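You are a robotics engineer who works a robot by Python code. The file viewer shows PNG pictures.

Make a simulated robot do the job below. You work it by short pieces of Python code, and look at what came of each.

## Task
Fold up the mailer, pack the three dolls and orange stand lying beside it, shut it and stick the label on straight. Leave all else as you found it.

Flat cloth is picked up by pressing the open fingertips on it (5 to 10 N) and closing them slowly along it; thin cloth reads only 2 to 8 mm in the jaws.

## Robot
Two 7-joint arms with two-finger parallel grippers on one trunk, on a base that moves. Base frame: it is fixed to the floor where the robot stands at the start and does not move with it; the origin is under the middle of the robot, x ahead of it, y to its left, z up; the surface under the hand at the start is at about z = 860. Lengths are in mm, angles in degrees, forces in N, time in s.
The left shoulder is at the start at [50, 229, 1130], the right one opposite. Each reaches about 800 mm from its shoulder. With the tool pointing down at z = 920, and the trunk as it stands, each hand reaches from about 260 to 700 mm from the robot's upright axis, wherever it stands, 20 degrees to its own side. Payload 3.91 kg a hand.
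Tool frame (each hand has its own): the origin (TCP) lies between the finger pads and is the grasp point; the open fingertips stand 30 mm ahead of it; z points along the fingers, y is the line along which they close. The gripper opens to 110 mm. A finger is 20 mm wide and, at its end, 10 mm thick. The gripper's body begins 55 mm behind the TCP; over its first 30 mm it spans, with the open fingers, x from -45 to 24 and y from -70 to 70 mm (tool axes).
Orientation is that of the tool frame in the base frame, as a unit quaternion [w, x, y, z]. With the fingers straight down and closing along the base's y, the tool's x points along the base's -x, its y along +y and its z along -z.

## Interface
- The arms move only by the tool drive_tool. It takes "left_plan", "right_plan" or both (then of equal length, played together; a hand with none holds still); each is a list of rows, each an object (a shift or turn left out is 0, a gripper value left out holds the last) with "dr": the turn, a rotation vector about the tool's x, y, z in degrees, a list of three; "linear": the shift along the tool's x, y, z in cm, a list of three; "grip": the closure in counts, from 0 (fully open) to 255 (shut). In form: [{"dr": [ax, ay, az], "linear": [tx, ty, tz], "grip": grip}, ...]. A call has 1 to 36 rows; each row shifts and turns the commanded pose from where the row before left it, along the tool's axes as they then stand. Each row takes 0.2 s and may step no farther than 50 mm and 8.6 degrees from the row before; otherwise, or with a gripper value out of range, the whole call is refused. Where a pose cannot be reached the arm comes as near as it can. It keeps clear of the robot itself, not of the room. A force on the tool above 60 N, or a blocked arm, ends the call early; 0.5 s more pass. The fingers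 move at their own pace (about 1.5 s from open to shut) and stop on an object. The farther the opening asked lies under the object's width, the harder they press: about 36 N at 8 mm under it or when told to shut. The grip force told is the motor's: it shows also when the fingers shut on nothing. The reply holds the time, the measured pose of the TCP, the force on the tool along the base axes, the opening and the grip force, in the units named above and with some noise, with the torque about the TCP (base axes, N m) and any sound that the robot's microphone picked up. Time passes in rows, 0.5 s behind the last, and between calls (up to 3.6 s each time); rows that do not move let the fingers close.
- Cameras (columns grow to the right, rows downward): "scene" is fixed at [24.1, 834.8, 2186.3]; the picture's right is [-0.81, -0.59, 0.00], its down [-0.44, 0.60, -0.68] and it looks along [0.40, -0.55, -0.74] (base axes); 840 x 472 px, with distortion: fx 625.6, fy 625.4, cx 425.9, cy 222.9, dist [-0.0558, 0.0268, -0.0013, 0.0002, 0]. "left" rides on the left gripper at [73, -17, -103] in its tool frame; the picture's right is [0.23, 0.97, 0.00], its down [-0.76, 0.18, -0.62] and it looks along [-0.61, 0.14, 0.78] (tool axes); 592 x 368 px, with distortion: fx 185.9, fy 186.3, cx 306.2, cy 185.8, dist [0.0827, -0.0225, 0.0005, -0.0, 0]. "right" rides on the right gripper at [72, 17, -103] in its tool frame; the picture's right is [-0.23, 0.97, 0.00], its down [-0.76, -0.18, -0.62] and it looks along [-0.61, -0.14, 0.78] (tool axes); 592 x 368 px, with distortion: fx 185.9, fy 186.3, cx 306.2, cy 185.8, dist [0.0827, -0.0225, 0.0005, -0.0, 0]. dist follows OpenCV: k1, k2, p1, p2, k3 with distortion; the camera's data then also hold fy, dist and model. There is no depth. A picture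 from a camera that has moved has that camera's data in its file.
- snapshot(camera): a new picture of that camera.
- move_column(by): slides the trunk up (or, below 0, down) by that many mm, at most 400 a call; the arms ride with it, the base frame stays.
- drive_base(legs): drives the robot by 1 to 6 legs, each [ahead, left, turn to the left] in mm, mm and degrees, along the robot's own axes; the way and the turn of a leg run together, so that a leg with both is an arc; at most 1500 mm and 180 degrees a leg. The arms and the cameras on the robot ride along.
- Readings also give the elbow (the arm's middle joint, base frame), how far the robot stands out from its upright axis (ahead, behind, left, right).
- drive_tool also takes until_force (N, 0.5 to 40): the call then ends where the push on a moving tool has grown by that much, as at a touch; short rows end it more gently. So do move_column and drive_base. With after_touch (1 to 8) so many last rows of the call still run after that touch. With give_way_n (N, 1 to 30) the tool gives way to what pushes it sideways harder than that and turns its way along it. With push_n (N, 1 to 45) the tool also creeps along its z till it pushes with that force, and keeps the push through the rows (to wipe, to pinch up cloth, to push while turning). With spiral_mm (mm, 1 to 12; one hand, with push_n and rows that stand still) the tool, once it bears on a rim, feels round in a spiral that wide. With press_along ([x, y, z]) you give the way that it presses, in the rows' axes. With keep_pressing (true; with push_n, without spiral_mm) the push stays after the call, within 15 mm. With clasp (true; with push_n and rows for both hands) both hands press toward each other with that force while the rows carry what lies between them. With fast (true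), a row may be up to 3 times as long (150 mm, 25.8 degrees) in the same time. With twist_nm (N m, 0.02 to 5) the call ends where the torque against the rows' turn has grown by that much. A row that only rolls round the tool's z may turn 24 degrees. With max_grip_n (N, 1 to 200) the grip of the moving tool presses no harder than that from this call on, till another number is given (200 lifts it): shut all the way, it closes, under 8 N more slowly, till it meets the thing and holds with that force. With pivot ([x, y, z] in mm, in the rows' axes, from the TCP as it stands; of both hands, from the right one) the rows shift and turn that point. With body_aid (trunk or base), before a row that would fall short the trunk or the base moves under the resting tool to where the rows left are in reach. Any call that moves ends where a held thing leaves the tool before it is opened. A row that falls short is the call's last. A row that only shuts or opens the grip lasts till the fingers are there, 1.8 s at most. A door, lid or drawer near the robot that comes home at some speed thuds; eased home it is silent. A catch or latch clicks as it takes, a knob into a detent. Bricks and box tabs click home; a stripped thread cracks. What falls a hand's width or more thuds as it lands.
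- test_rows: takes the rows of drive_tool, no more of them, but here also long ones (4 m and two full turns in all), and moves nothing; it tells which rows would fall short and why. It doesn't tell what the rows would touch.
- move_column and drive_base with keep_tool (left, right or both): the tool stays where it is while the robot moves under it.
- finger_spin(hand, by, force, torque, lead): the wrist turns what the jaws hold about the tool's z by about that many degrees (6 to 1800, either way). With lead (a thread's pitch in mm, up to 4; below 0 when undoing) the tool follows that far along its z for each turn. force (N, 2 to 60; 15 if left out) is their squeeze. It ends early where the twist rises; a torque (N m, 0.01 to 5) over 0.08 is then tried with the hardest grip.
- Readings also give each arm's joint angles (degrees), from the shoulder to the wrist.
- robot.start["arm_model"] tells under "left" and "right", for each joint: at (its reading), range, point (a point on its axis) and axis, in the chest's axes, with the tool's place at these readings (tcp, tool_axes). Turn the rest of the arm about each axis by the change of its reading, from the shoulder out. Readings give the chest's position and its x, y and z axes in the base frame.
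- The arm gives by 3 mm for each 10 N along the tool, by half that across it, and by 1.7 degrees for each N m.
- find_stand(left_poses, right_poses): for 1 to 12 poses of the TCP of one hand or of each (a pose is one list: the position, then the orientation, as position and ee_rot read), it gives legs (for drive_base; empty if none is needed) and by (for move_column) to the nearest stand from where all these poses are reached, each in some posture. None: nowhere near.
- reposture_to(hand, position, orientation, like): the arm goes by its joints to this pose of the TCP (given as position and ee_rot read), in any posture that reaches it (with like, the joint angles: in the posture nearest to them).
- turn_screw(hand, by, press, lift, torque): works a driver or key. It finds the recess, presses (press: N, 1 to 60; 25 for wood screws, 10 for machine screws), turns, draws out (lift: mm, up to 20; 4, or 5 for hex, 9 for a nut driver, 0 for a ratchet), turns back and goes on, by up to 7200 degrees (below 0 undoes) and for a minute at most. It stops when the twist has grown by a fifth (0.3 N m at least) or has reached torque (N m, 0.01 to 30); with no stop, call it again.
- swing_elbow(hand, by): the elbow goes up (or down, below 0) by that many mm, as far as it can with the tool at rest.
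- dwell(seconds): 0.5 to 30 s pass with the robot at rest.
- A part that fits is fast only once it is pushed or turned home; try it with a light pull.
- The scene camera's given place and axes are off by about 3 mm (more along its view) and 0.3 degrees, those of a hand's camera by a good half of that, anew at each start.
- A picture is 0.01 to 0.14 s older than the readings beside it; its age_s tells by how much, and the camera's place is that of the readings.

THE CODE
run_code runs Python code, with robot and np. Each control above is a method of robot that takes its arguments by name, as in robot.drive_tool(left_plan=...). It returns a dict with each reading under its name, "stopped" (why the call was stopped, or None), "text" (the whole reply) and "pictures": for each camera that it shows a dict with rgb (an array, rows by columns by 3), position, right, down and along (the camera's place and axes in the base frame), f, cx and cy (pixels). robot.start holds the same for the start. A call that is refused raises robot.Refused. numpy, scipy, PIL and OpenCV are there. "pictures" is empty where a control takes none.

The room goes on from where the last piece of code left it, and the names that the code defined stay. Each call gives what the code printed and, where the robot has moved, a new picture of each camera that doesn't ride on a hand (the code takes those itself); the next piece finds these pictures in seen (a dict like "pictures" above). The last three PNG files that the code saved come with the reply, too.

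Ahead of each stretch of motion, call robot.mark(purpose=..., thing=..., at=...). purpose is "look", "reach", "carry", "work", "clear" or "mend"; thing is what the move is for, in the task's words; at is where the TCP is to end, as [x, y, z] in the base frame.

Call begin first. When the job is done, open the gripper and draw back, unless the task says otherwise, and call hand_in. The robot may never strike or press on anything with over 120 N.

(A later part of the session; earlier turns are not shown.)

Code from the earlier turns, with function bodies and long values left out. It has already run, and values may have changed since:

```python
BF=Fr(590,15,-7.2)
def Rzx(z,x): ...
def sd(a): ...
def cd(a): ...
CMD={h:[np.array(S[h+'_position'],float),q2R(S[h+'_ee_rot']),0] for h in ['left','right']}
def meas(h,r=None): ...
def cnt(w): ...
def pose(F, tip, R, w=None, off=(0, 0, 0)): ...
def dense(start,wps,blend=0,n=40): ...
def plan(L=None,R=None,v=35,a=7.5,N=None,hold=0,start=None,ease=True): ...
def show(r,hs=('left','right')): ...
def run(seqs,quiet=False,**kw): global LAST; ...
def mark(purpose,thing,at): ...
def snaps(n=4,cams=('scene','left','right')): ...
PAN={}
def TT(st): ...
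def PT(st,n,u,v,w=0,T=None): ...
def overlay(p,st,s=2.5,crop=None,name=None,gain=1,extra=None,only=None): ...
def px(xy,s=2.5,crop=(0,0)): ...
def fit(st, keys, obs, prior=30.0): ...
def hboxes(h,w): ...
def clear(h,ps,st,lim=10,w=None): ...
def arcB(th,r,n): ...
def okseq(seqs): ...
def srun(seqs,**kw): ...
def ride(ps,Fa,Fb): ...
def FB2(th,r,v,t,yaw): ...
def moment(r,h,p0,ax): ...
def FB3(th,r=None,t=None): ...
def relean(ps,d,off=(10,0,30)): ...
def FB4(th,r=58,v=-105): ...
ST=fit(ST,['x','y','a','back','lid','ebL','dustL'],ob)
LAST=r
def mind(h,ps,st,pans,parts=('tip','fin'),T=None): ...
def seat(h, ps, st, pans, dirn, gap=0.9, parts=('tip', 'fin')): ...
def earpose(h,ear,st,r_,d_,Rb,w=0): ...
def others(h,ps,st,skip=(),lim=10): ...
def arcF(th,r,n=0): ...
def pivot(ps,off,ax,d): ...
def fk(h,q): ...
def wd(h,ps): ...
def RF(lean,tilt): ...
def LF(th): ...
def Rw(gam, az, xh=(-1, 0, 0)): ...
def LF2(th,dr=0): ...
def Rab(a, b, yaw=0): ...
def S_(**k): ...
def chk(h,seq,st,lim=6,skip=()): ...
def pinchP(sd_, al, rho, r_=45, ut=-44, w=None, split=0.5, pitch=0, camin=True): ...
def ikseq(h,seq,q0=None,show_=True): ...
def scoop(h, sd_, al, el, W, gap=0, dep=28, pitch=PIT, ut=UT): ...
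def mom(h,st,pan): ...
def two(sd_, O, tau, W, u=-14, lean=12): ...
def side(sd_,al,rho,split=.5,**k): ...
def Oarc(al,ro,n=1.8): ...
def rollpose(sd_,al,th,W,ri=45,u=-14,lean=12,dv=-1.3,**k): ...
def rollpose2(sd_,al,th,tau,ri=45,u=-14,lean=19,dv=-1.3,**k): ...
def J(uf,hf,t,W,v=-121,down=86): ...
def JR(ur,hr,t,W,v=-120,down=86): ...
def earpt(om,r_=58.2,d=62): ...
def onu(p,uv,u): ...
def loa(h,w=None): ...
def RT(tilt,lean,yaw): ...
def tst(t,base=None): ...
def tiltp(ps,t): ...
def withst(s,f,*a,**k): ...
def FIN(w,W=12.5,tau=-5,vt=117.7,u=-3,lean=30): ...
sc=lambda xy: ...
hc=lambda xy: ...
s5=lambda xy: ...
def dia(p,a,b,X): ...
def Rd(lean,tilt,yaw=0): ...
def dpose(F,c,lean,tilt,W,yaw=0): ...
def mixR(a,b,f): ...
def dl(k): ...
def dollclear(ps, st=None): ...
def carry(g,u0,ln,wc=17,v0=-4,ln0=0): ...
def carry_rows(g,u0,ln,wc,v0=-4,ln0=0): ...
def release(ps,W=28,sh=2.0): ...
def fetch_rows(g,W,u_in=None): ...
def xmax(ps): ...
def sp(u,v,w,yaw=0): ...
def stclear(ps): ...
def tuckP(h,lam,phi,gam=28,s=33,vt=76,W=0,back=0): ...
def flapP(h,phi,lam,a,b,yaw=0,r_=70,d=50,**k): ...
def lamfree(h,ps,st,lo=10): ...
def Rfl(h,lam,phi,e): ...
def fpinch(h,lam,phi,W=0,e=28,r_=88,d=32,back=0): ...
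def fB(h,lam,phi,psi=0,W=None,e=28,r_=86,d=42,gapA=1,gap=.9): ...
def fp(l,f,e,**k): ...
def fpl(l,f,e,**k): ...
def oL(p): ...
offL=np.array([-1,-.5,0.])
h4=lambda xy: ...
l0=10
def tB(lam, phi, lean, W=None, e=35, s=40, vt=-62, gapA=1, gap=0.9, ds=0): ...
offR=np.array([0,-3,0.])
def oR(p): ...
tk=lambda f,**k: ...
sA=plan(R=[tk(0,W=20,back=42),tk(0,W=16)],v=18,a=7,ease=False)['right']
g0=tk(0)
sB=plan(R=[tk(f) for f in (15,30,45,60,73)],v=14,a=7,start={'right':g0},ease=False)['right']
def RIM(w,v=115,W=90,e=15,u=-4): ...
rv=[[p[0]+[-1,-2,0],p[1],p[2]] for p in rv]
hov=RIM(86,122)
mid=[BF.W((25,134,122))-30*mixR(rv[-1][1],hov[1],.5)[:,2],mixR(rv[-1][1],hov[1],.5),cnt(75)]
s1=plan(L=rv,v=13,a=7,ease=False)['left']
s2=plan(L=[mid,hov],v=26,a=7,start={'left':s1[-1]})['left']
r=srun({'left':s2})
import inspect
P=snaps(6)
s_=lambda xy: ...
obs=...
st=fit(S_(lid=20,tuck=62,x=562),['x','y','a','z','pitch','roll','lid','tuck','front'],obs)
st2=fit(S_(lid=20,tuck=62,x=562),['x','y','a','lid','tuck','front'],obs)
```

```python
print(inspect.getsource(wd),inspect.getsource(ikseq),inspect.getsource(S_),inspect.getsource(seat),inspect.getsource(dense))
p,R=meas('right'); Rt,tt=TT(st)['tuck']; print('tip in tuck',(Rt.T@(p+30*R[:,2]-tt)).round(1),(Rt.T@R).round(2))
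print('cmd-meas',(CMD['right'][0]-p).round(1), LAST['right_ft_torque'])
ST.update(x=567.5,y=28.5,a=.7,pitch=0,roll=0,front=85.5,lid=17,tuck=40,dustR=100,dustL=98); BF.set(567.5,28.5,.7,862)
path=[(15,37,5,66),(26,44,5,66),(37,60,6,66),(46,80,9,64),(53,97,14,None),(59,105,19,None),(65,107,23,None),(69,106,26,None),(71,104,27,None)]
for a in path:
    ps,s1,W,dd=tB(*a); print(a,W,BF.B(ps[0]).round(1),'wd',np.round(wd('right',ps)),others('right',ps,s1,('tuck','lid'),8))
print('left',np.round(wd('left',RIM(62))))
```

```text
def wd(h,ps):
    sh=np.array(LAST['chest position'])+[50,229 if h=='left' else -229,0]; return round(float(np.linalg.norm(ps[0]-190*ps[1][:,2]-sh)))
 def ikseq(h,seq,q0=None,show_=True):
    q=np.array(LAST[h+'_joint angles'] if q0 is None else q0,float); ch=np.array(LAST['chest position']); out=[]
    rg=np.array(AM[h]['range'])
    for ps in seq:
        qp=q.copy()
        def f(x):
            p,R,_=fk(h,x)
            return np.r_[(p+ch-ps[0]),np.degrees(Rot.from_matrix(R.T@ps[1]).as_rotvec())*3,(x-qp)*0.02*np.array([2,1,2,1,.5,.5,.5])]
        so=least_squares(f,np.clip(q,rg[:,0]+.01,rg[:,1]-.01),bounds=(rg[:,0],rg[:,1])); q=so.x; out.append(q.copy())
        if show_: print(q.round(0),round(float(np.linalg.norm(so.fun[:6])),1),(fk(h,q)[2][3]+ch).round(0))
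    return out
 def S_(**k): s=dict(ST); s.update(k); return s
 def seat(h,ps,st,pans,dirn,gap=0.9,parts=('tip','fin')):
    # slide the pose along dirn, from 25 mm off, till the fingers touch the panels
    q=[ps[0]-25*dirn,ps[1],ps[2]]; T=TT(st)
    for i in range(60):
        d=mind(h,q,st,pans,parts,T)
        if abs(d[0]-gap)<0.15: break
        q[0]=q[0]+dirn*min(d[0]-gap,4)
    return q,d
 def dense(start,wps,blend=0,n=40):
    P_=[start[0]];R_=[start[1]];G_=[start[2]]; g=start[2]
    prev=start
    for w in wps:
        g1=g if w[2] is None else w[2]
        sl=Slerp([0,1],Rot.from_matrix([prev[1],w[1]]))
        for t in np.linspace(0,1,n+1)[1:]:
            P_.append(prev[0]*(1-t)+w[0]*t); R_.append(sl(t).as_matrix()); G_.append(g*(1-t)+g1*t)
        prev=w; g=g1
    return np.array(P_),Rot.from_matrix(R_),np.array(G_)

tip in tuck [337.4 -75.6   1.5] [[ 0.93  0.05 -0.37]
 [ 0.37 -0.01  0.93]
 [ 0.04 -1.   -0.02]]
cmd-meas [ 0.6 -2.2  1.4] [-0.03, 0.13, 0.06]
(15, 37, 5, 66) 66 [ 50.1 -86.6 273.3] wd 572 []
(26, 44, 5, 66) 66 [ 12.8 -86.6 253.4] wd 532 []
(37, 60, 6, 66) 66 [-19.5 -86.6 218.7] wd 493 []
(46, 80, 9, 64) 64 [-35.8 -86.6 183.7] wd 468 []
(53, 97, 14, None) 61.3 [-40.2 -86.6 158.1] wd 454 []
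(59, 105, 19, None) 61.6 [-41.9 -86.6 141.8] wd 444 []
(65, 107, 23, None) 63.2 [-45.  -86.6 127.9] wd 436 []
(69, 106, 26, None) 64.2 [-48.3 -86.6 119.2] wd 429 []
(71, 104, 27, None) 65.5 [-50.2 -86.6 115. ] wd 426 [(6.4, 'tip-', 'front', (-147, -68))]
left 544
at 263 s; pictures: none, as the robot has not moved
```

```python
print(offL,offR)
wR=[oR(tuckP('right',l,f,21,s=39.4,vt=75.6)[0]) for l,f in ((20.5,51),(19,43))]
print([BF.B(w[0]).round(1) for w in [CMD['right']]+wR])
wL=[oL(RIM(86,119)),oL(RIM(79,115.5))]
print([BF.B(w[0]).round(1) for w in [CMD['left']]+wL])
sq=plan(wL,wR,v=14,a=5)
print(len(sq['left']),chk('left',sq['left'],S_(lid=20,tuck=50),4),okseq(sq))
mark('work','mailer lid',wR[-1][0])
r=srun(sq); show(r)
P=snaps(5)
st=S_(lid=19,tuck=43)
overlay(P['scene'],st,5,(340,150,560,370),'a.png')
overlay(P['left'],st,2.5,None,'b.png')
overlay(P['right'],st,2.5,None,'c.png')
```

```text
[-1.  -0.5  0. ] [ 0. -3.  0.]
[array([ -25.8, -103.7,  227.4]), array([ -19.1, -106.6,  230.9]), array([ -12. , -106.6,  239.8])]
[array([-32.1, 152.3, 102.9]), array([ -5. , 145. , 102.9]), array([ -5. , 141.5,  95.9])]
6 [] True
t 265.1 stopped: None {}
left tipB [ -2.9 116.6  88.5] err [2.1 4.  0.3] rot 0.3 F [-0.3, -0.2, 0.0] w 90.8 gf 0.1 q [73.5, 44.4, -86.1, 62.7, -18.4, 68.5, -97.2]
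right tipB [ -3.  -76.4 233. ] err [-0.4  2.2 -1.5] rot 0.1 F [-0.4, -0.7, -0.7] w 2.3 gf 35.8 q [76.2, 47.2, -71.0, 92.7, -42.1, 34.7, -119.9]
  > left joints allow a turn about the tool's z of: [80.0, -290.0]
  > right joints allow a turn about the tool's z of: [360.0, -60.0]
t 265.1 stopped: None {}
left tipB [ -2.9 116.6  88.5] err [2.1 4.  0.3] rot 0.3 F [-0.3, -0.2, 0.0] w 90.8 gf 0.1 q [73.5, 44.4, -86.1, 62.7, -18.4, 68.5, -97.2]
right tipB [ -3.  -76.4 233. ] err [-0.4  2.2 -1.5] rot 0.1 F [-0.4, -0.7, -0.7] w 2.3 gf 35.8 q [76.2, 47.2, -71.0, 92.7, -42.1, 34.7, -119.9]
  > left joints allow a turn about the tool's z of: [80.0, -290.0]
  > right joints allow a turn about the tool's z of: [360.0, -60.0]
at 265 s; pictures: scene, a.png, b.png, c.png
```

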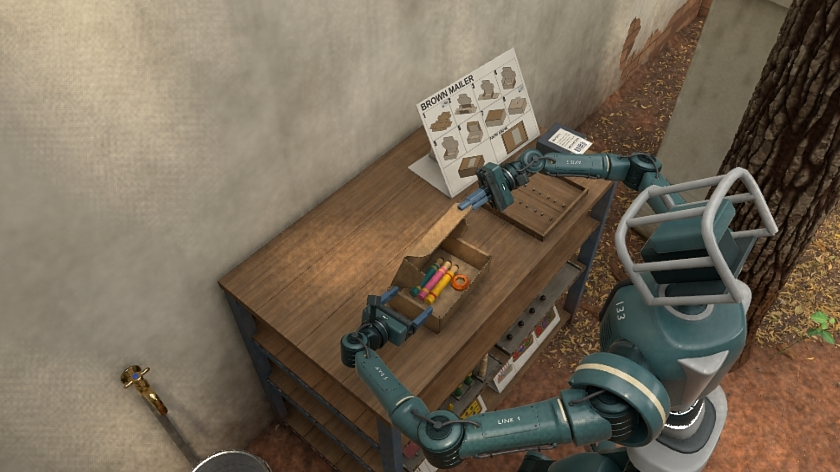

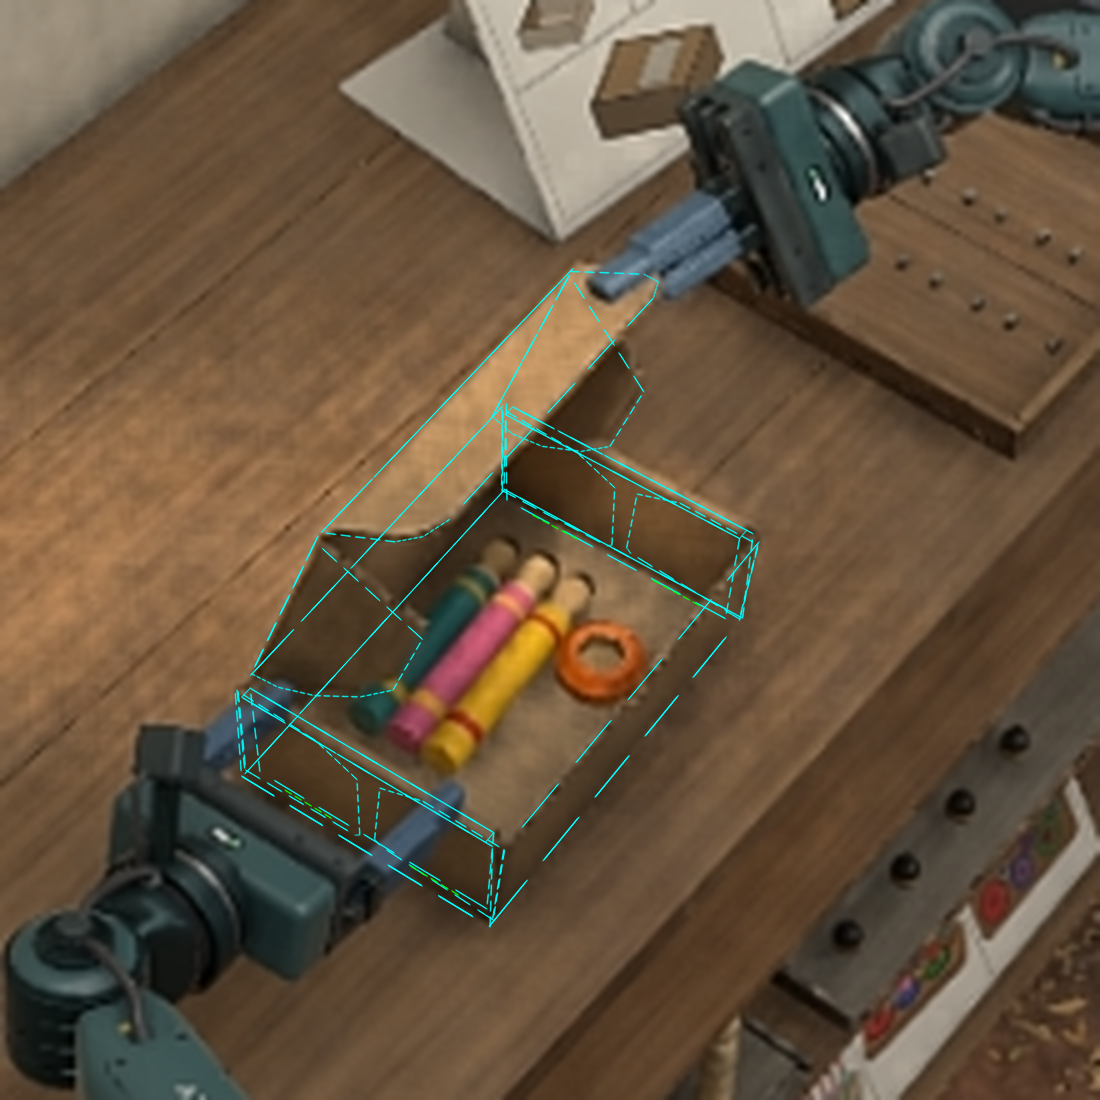

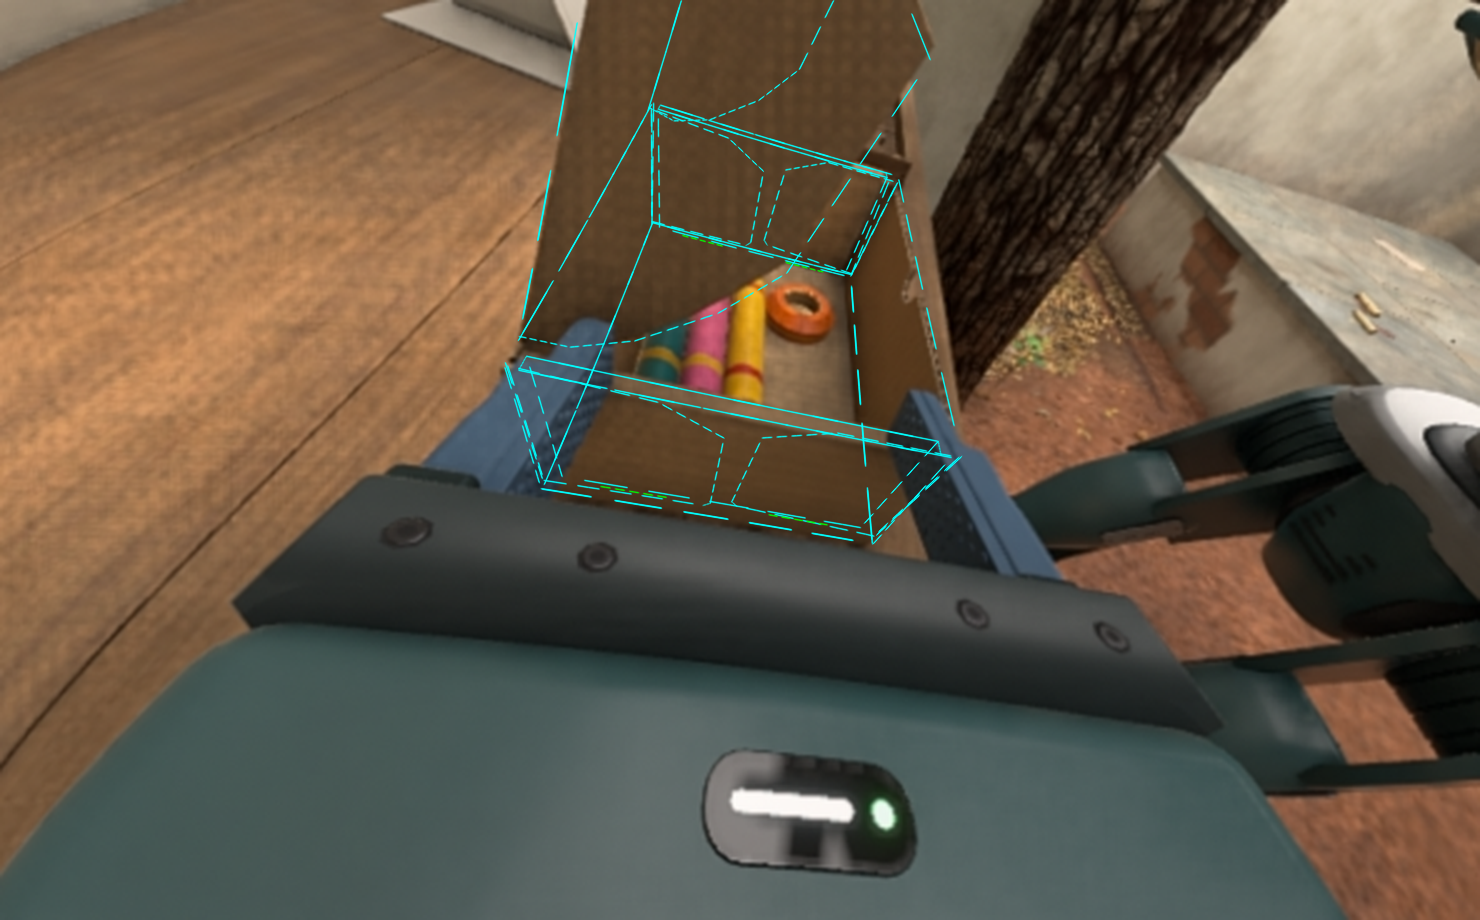

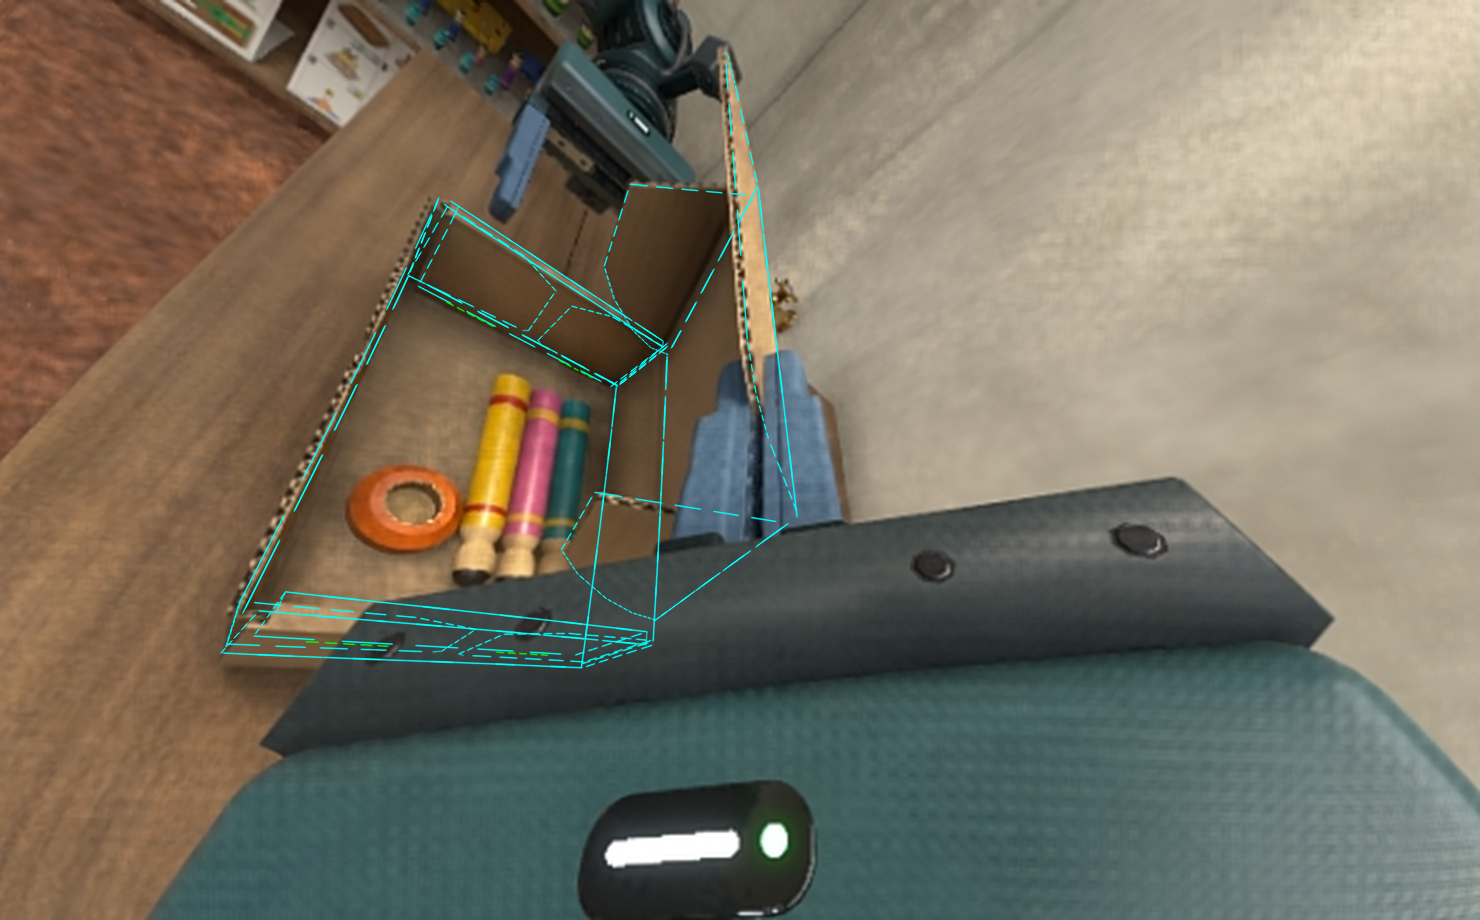

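```python
offL=np.array([-2.,-3.8,0])
def shift(ps,d,g=None): return [ps[0]+np.array(d,float),ps[1],ps[2] if g is None else g]
def back(ps,b,W=None): return [ps[0]-b*ps[1][:,2],ps[1],ps[2] if W is None else cnt(W)]
ps0,s0,W0,_=tB(19,40,5,68,gap=7)
print(BF.B(ps0[0]),[mind('right',ps0,s0,['lid','tuck'],k) for k in (('tip+','fin+'),('tip-','fin-'))])
a1=tuckP('right',18.5,41,21,s=39.4,vt=75.6,W=18,back=2)[0]
a2=tuckP('right',18.5,41,21,s=39.4,vt=75.6,W=26,back=42)[0]
Rm=mixR(a2[1],ps0[1],.6)
a3=[BF.W((8,-140,262)),Rm,cnt(55)]
a4=shift(back(ps0,32),BF.R@np.array([0,0,4]))
for a in (a1,a2,a3,a4,ps0): print(BF.B(a[0]).round(1),BF.B(a[0]+30*a[1][:,2]).round(1),wd('right',a))
sq=plan(None,[a1,a2,a3,a4,ps0],v=12,a=4,start={'right':[CMD['right'][0]-offR,CMD['right'][1],255]})
for i,q in enumerate(sq['right']):
    print(i,BF.B(q[0]+30*q[1][:,2]).round(0),round(110*(1-q[2]/255)),[ (clear('right',q,S_(lid=l,tuck=f),lim=8)[:1]) for l,f in ((18.5,41),(16,34))])
```

```text
[ 40.81 -86.57 273.52] [(57.07802747078132, 'tip+', 'tuck', (298, -68)), (6.972119779510345, 'tip-', 'tuck', (342, -66))]
[ -10.2 -105.5  242.4] [ -1.1 -77.5 236.8] 452
[ -22.5 -142.8  249.9] [ -13.3 -114.8  244.3] 445
[   8. -140.  262.] [  13.9 -113.9  248.5] 499
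[  39.2 -112.8  295.8] [ 40.7 -88.2 278.7] 565
[ 40.8 -86.6 273.5] [ 42.3 -62.  256.4] 561
0 [ -2. -76. 235.] 6 [[(0.1, 'fin+', 'tuck', (357, -97))], [(-0.3, 'fin+', 'tuck', (346, -102))]]
1 [ -1. -78. 237.] 18 [[], [(-4.7, 'tip+', 'tuck', (350, -82))]]
2 [ -5. -89. 239.] 21 [[], [(-4.9, 'tip+', 'tuck', (355, -98))]]
3 [  -8. -100.  241.] 23 [[], [(0.3, 'tip+', 'tuck', (346, -102))]]
4 [ -12. -111.  244.] 25 [[], []]
5 [ -11. -115.  245.] 28 [[], []]
6 [  -8. -115.  245.] 31 [[], []]
7 [  -4. -114.  245.] 35 [[], []]
8 [  -1. -114.  246.] 38 [[], []]
9 [   2. -114.  246.] 42 [[], []]
10 [   5. -114.  247.] 45 [[], []]
11 [   9. -114.  247.] 49 [[], []]
12 [  12. -114.  248.] 52 [[], []]
13 [  15. -113.  250.] 55 [[], []]
14 [  20. -108.  255.] 58 [[(7.0, 'tip-', 'tuck', (355, -98))], []]
15 [  25. -104.  260.] 60 [[(6.1, 'tip-', 'tuck', (352, -99))], [(2.8, 'tip-', 'tuck', (359, -97))]]
16 [ 30. -99. 266.] 63 [[(6.5, 'tip-', 'tuck', (349, -101))], [(1.9, 'tip-', 'tuck', (359, -97))]]
17 [ 34. -95. 271.] 65 [[], [(1.7, 'tip-', 'tuck', (359, -97))]]
18 [ 39. -90. 277.] 67 [[], [(6.1, 'tip-', 'tuck', (359, -95))]]
19 [ 41. -83. 274.] 68 [[], [(6.1, 'tip-', 'tuck', (358, -90))]]
20 [ 42. -74. 266.] 68 [[], [(1.0, 'tip-', 'tuck', (354, -78))]]
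21 [ 42. -66. 260.] 68 [[], [(-1.6, 'tip-', 'tuck', (350, -74))]]
22 [ 42. -62. 256.] 68 [[(6.4, 'tip-', 'tuck', (342, -66))], [(-2.3, 'tip-', 'tuck', (350, -70))]]
at 265 s; pictures: none, as the robot has not moved
```

```python
ps0,s0,W0,_=tB(16,34,5,66,gap=6)
a3=[BF.W((2,-140,274)),Rm,cnt(55)]
a4=shift(back(ps0,20),BF.R@np.array([0,0,3]))
wR=[oR(a) for a in (a1,a2,a3,a4,ps0)]
sqR=plan(None,wR,v=17,a=6.5)
for i,q in enumerate(sqR['right']):
    q=[q[0]-offR,q[1],q[2]]
    print(i,BF.B(q[0]+30*q[1][:,2]).round(0),round(110*(1-q[2]/255)),wd('right',q),[ (clear('right',q,S_(lid=l,tuck=f),lim=8)[:1]) for l,f in ((18.5,41),(16,34))])
print(okseq(sqR))
ikseq('right',sqR['right'][::3]+[sqR['right'][-1]]);
```

```text
0 [ -2. -76. 235.] 6 450 [[(-0.2, 'fin+', 'tuck', (357, -97))], [(-0.3, 'fin+', 'tuck', (346, -102))]]
1 [ -1. -77. 237.] 18 452 [[], [(-4.7, 'tip+', 'tuck', (350, -82))]]
2 [ -6. -92. 240.] 21 449 [[], [(-4.7, 'tip+', 'tuck', (355, -98))]]
3 [ -11. -107.  243.] 24 446 [[], []]
4 [ -11. -115.  246.] 28 448 [[], []]
5 [  -7. -114.  249.] 34 455 [[], []]
6 [  -3. -114.  252.] 39 463 [[], []]
7 [   1. -114.  255.] 45 473 [[], []]
8 [   5. -114.  258.] 50 484 [[], []]
9 [   9. -113.  261.] 55 497 [[], []]
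10 [  21. -104.  264.] 58 516 [[], [(5.7, 'tip-', 'tuck', (359, -97))]]
11 [ 32. -95. 268.] 61 536 [[], [(-0.6, 'tip-', 'tuck', (359, -97))]]
12 [ 43. -87. 272.] 63 556 [[], [(5.7, 'tip-', 'tuck', (350, -94))]]
13 [ 54. -78. 275.] 66 576 [[], []]
14 [ 54. -67. 266.] 66 575 [[], []]
15 [ 55. -62. 261.] 66 574 [[], [(6.1, 'tip-', 'tuck', (338, -66))]]
True
[  76.   47.  -71.   93.  -42.   35. -119.] 0.0 [ 270. -445. 1091.]
[  77.   52.  -70.   94.  -39.   39. -119.] 0.0 [ 253. -462. 1098.]
[ 81.  49. -69.  89. -48.  48. -96.] 0.0 [ 266. -452. 1112.]
[ 86.  42. -67.  79. -53.  62. -77.] 0.0 [ 292. -425. 1128.]
[ 91.  27. -66.  57. -57.  77. -66.] 0.0 [ 335. -355. 1152.]
[ 92.  20. -66.  48. -58.  80. -64.] 0.0 [ 348. -320. 1156.]
[ 92.  20. -66.  48. -58.  80. -64.] 0.0 [ 348. -320. 1156.]
at 265 s; pictures: scene
```

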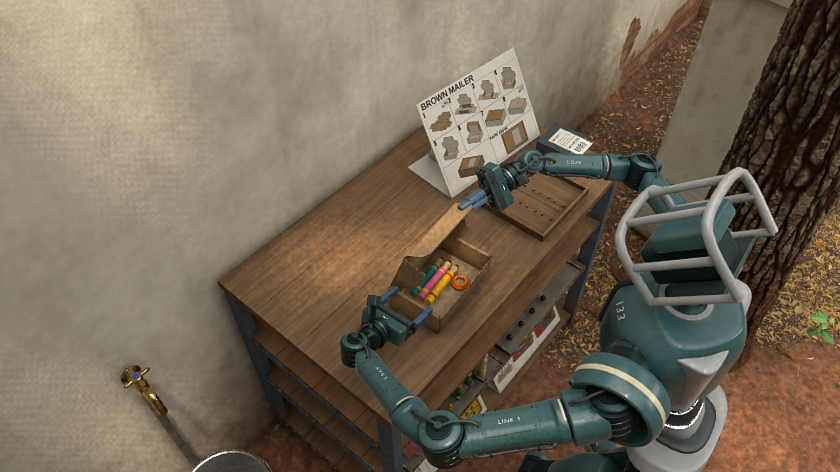

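```python
a3=[BF.W((10,-141,277)),Rm,cnt(55)]
a4=shift(back(ps0,36),BF.R@np.array([-8,0,-3]))
wR=[oR(a) for a in (a2,a3,a4,ps0)]
s1=plan([oL(RIM(76.5,115.5)),oL(RIM(61,115.5))],[oR(a1)],N=4)
s2=plan(None,wR,v=19,a=7,start={'right':s1['right'][-1]})
sq={'left':s1['left']+[s1['left'][-1]]*len(s2['right']),'right':s1['right']+s2['right']}
bad=[]
for i,q in enumerate(sq['right']):
    q=[q[0]-offR,q[1],q[2]]
    c=[ (clear('right',q,S_(lid=l,tuck=f),lim=8)[:1]) for l,f in ((18.5,41),(16,34))]
    print(i,BF.B(q[0]+30*q[1][:,2]).round(0),round(110*(1-q[2]/255)),wd('right',q),c)
    if i>7 and any(x and x[0][0]<3.5 for x in c): bad.append(i)
if not bad:
    mark('reach','mailer lid',ps0[0])
    r=srun(sq,quiet=True); show(r)
    P=snaps(5)
    st=S_(lid=18,tuck=38)
    overlay(P['scene'],st,5,(340,130,560,350),'a.png')
    overlay(P['left'],st,2.5,None,'b.png')
    overlay(P['right'],st,2.5,None,'c.png')
```

```text
0 [ -2. -76. 235.] 5 450 [[(-1.1, 'fin+', 'tuck', (355, -98))], [(-0.4, 'fin+', 'tuck', (346, -102))]]
1 [ -2. -77. 236.] 9 451 [[(1.9, 'fin+', 'tuck', (357, -97))], [(-1.0, 'tip+', 'tuck', (338, -82))]]
2 [ -1. -77. 236.] 13 452 [[(4.9, 'fin+', 'tuck', (357, -97))], [(-3.0, 'tip+', 'tuck', (342, -82))]]
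3 [ -1. -77. 237.] 18 452 [[], [(-4.7, 'tip+', 'tuck', (350, -82))]]
4 [ -4. -85. 238.] 20 451 [[], [(-4.9, 'tip+', 'tuck', (354, -98))]]
5 [ -8. -99. 241.] 22 447 [[], [(-0.6, 'tip+', 'tuck', (346, -102))]]
6 [ -13. -115.  245.] 26 445 [[], []]
7 [  -7. -115.  248.] 32 454 [[], []]
8 [  -1. -115.  252.] 38 464 [[], []]
9 [   5. -115.  256.] 44 476 [[], []]
10 [  11. -115.  260.] 49 489 [[], []]
11 [  16. -115.  264.] 55 504 [[], []]
12 [  25. -108.  268.] 58 522 [[], []]
13 [  34. -101.  273.] 62 542 [[], [(6.7, 'tip-', 'tuck', (359, -97))]]
14 [ 42. -94. 277.] 65 562 [[], []]
15 [ 48. -81. 273.] 66 570 [[], []]
16 [ 52. -69. 265.] 66 573 [[], [(7.5, 'tip-', 'tuck', (342, -74))]]
17 [ 55. -62. 261.] 66 574 [[], [(6.1, 'tip-', 'tuck', (338, -66))]]
t 270.1 stopped: None {}
left tipB [ -4.8 112.8  80.2] err [1.2 3.7 9.4] rot 1.3 F [-0.7, 1.7, 15.6] w 90.8 gf 0.0 q [72.2, 43.8, -85.9, 62.0, -17.2, 68.4, -99.0]
right tipB [ 55.5 -62.  259.9] err [ 0.9  3.  -1.3] rot 0.2 F [0.3, 0.5, 0.4] w 65.9 gf 0.1 q [100.2, 21.1, -87.4, 46.3, -38.8, 74.1, -69.9]
  > left joints allow a turn about the tool's z of: [80.0, -290.0]
  > right joints allow a turn about the tool's z of: [260.0, -110.0]
at 270 s; pictures: scene, a.png, b.png, c.png
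```

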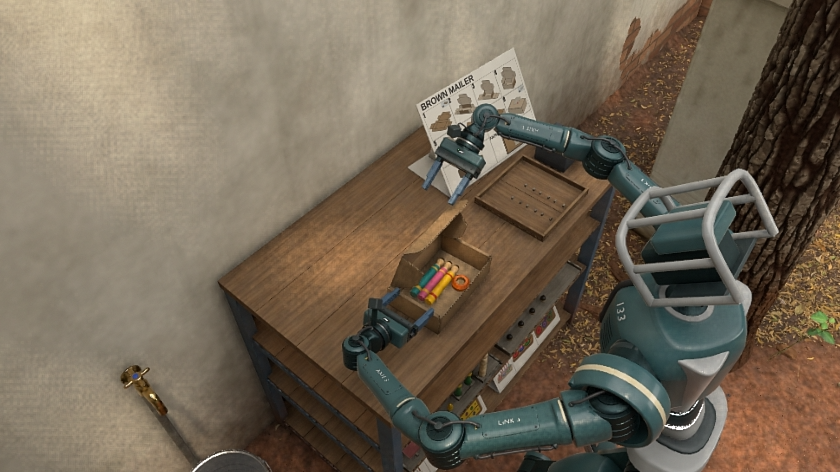

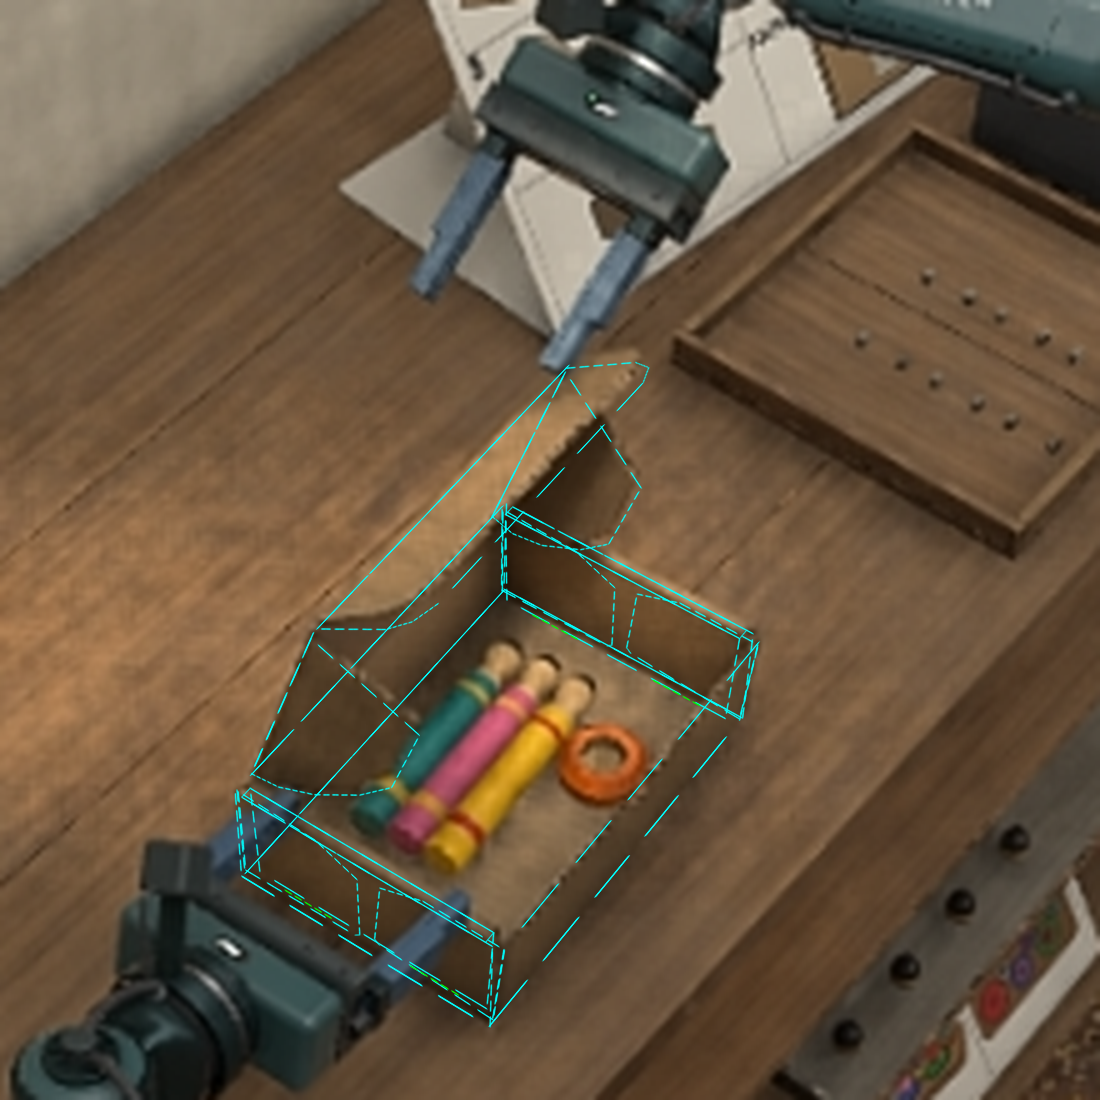

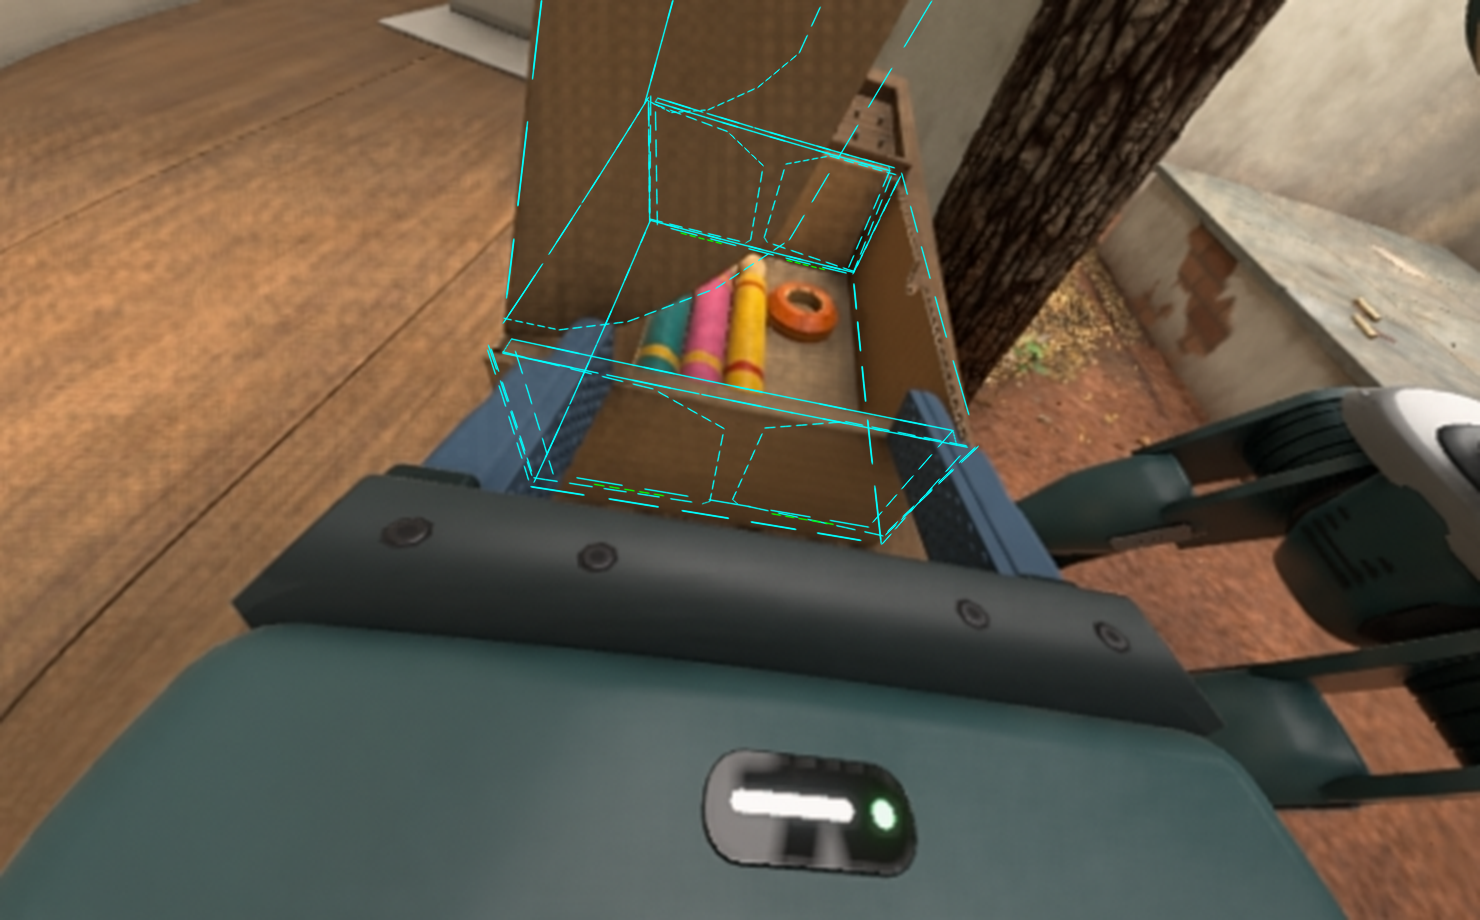

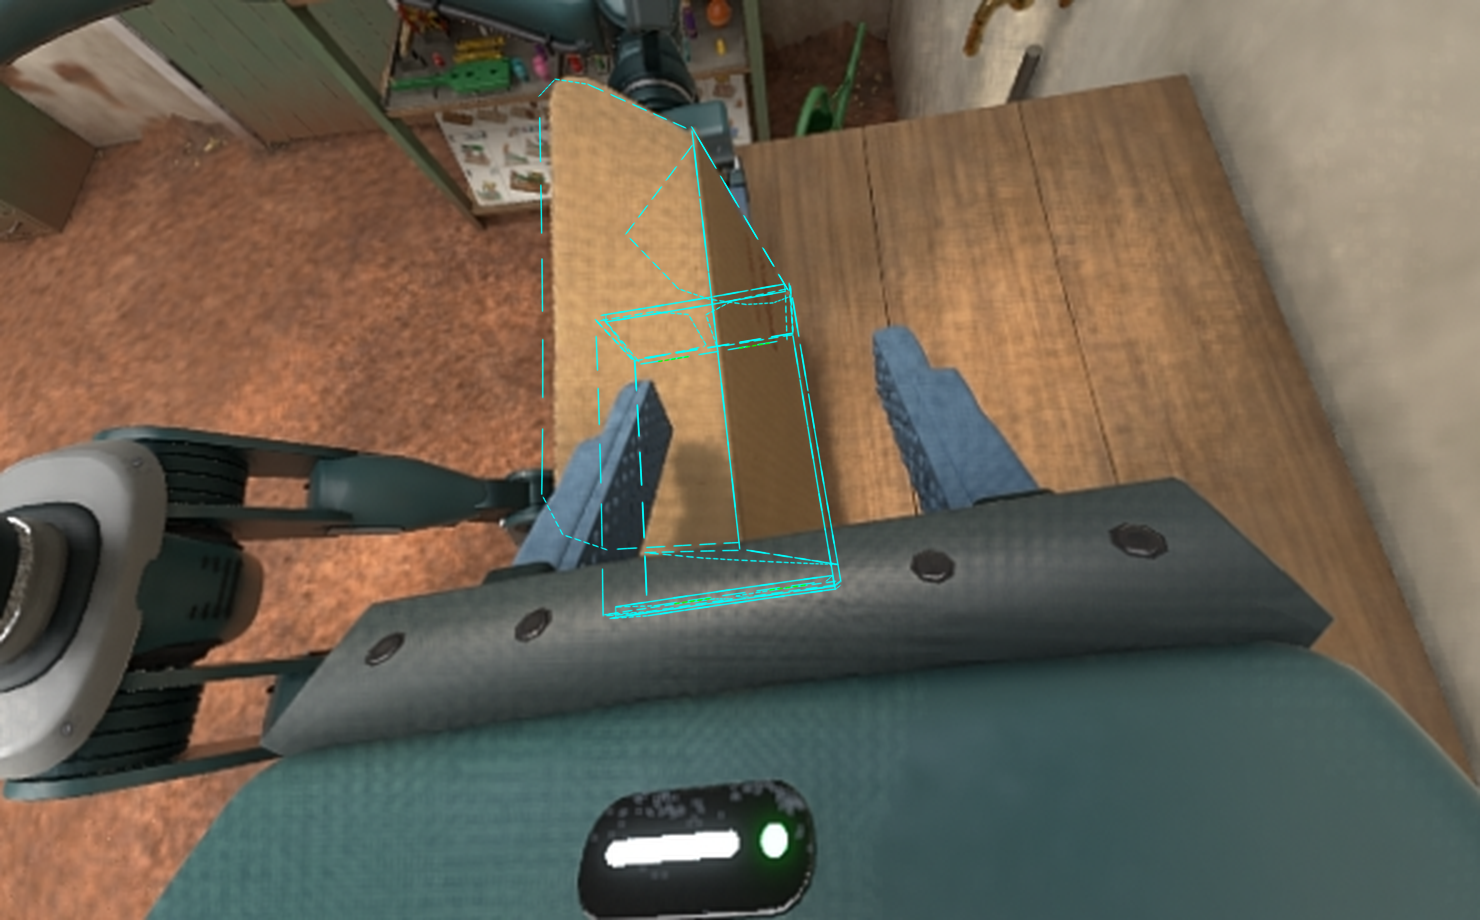

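```python
st=fit(S_(lid=18,tuck=30),['lid','tuck'],[(P['right'],'tuck',365,84,px((553,100))),(P['right'],'tuck',298,102.5,px((694,128))),(P['right'],'tuck',365,-70,px((556,470))),(P['scene'],'tuck',298,102.5,px((316,628),5,(340,130))),(P['scene'],'tuck',359,-97,px((640,355),5,(340,130)))])
def tC(lam,phi,lean,W=None,s=43,e=35,vt=-66,gapA=4,gap=1.2):
    st=S_(lid=lam,tuck=phi,dustL=96,dustR=98); T=TT(st); Rt=T['tuck'][0]
    Rw_=BF.R@Rd(lean,90-e); y=Rw_[:,1]
    outer=y@Rt[:,2]<0       # which corner of the front finger is the nearer one
    c=PT(st,'tuck',298+s+(10 if outer else 0),vt,-gap,T)
    inner=c+(10*y if outer else 0)
    mk=lambda W:[inner+y*W/2-Rw_@np.array([-9.5,0,29.5]),Rw_,cnt(W)]
    if W is None:
        W=90.
        for i in range(60):
            d=mind('right',mk(W),st,['lid'],('tip+','fin+'),T)[0]
            if abs(d-1.4-gapA)<.3: break
            W-=np.clip(d-1.4-gapA,-3,6); W=min(W,109)
    return mk(W),st,round(W,1)
path=[(18,30,5,66),(24,32.5,5,66),(30,36,5,66),(38,46,6,66),(41,55,7,66),(43,63,7,66),(48,80,10,66),(53,96,15,None),(59,104,20,None),(65,106,24,None),(69,105,26,None),(72,103,27,None),(75,101,27,None)]
for a in path:
    ps,s1,W=tC(*a); print(a,W,BF.B(ps[0]+30*ps[1][:,2]).round(1),'wd',wd('right',ps),'B',np.round(mind('right',ps,s1,['tuck'],('tip-','fin-'))[0],1),mind('right',ps,s1,['tuck'],('tip-','fin-'))[1:],'A',mind('right',ps,s1,['lid'],('tip+','fin+')),others('right',ps,s1,('tuck','lid'),9),'tuck tip',BF.B(PT(s1,'tuck',365,0)).round(0))
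```

```text
{'lid': 16.0, 'tuck': 43.6} res [-1.9 -0.   2.8 -1.  -0.9 -6.8 -1.7 -1.3  0.6  2.4]
(18, 30, 5, 66) 66 [ 38.6 -60.1 264.5] wd 562 B 1.1 ('tip-', 'tuck', (350, -66)) A (56.9621797962194, 'tip+', 'lid', (298, -65)) [] tuck tip [-15.   0. 262.]
(24, 32.5, 5, 66) 66 [ 18.8 -60.1 253.1] wd 540 B 1.0 ('tip-', 'tuck', (350, -66)) A (49.05897299924463, 'tip+', 'lid', (298, -65)) [] tuck tip [-36.   0. 249.]
(30, 36, 5, 66) 66 [  0.2 -60.1 238.7] wd 519 B 0.9 ('tip-', 'tuck', (350, -66)) A (40.39172250990514, 'tip+', 'lid', (298, -65)) [] tuck tip [-55.  -0. 232.]
(38, 46, 6, 66) 66 [-22.5 -60.1 212.2] wd 491 B 0.7 ('tip-', 'tuck', (350, -66)) A (26.977189055659913, 'tip+', 'lid', (296, -65)) [] tuck tip [-79.  -0. 201.]
(41, 55, 7, 66) 66 [-29.3 -60.1 197. ] wd 480 B 0.6 ('tip-', 'tuck', (350, -66)) A (20.13704423028902, 'tip+', 'lid', (288, -65)) [] tuck tip [-85.  -0. 182.]
(43, 63, 7, 66) 66 [-32.1 -60.1 185.8] wd 476 B 0.6 ('tip-', 'tuck', (342, -66)) A (15.445472085166248, 'tip+', 'lid', (280, -65)) [] tuck tip [-87.  -0. 167.]
(48, 80, 10, 66) 66 [-35.3 -60.1 163.3] wd 465 B 0.9 ('tip-', 'tuck', (342, -66)) A (9.781972188127234, 'tip+', 'lid', (268, -65)) [] tuck tip [-85.  -0. 135.]
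(53, 96, 15, None) 61.2 [-36.2 -60.1 144.5] wd 453 B 1.0 ('tip-', 'tuck', (342, -66)) A (5.5158963885099395, 'tip+', 'lid', (256, -65)) [] tuck tip [-75.  -0. 108.]
(59, 104, 20, None) 61.3 [-37.2 -60.1 129.3] wd 443 B 1.1 ('tip-', 'tuck', (342, -66)) A (5.548374103399677, 'tip+', 'lid', (252, -65)) [] tuck tip [-70.   0.  89.]
(65, 106, 24, None) 62.5 [-39.7 -60.1 116. ] wd 433 B 1.1 ('tip-', 'tuck', (342, -66)) A (5.4888688923723885, 'tip+', 'lid', (248, -65)) [] tuck tip [-68.   0.  73.]
(69, 105, 26, None) 64.8 [-41.4 -60.1 107.4] wd 429 B 1.1 ('tip-', 'tuck', (342, -66)) A (5.518559670100206, 'tip+', 'lid', (244, -65)) [] tuck tip [-69.  -0.  62.]
(72, 103, 27, None) 67.4 [-42.7 -60.1 101. ] wd 427 B 1.1 ('tip-', 'tuck', (342, -66)) A (5.6081831692233095, 'tip+', 'lid', (244, -65)) [(5.8, 'tip-', 'front', (-147, -66))] tuck tip [-71.  -0.  55.]
(75, 101, 27, None) 71.4 [-42.5 -60.1  94.3] wd 428 B 1.1 ('tip-', 'tuck', (342, -66)) A (5.486084681326843, 'tip+', 'lid', (240, -65)) [(1.0, 'tip-', 'front', (-147, -74)), (7.0, 'fin-', 'front', (-147, -86))] tuck tip [-72.  -0.  47.]
at 270 s; pictures: none, as the robot has not moved
```

```python
wR=[oR(tC(18,30,5,66,gap=5)[0])]+[oR(tC(*a)[0]) for a in path[1:7]]
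sq=plan(None,wR,v=11,a=4)
L0=CMD['left']; L1=oL(RIM(56.5,115.5))
sq['left']=[[L0[0]+(L1[0]-L0[0])*min(1,(i+1)/3),L1[1],L1[2]] for i in range(len(sq['right']))]
print(len(sq['right']))
mark('work','mailer lid',wR[-1][0])
r=srun(sq,quiet=True); show(r); print(r['right_ft_torque'])
P=snaps(5)
st=S_(lid=48,tuck=80)
overlay(P['scene'],st,5,(340,150,560,370),'a.png')
overlay(P['left'],st,2.5,None,'b.png')
overlay(P['right'],st,2.5,None,'c.png')
```

```text
16
t 273.5 stopped: None {}
left tipB [ -4.7 112.8  80.1] err [ 1.2  3.8 13.5] rot 2.0 F [0.4, 2.3, 20.6] w 90.8 gf 0.0 q [71.7, 43.4, -85.6, 61.3, -16.8, 68.8, -99.6]
right tipB [-36.7 -61.7 163.2] err [-1.4  1.5 -0. ] rot 0.2 F [-0.4, 0.4, 1.3] w 65.9 gf 0.0 q [92.7, 41.5, -91.8, 88.8, -47.1, 48.6, -64.7]
  > left joints allow a turn about the tool's z of: [80.0, -290.0]
  > right joints allow a turn about the tool's z of: [280.0, -110.0]
[0.03, 0.06, 0.0]
at 274 s; pictures: scene, a.png, b.png, c.png
```

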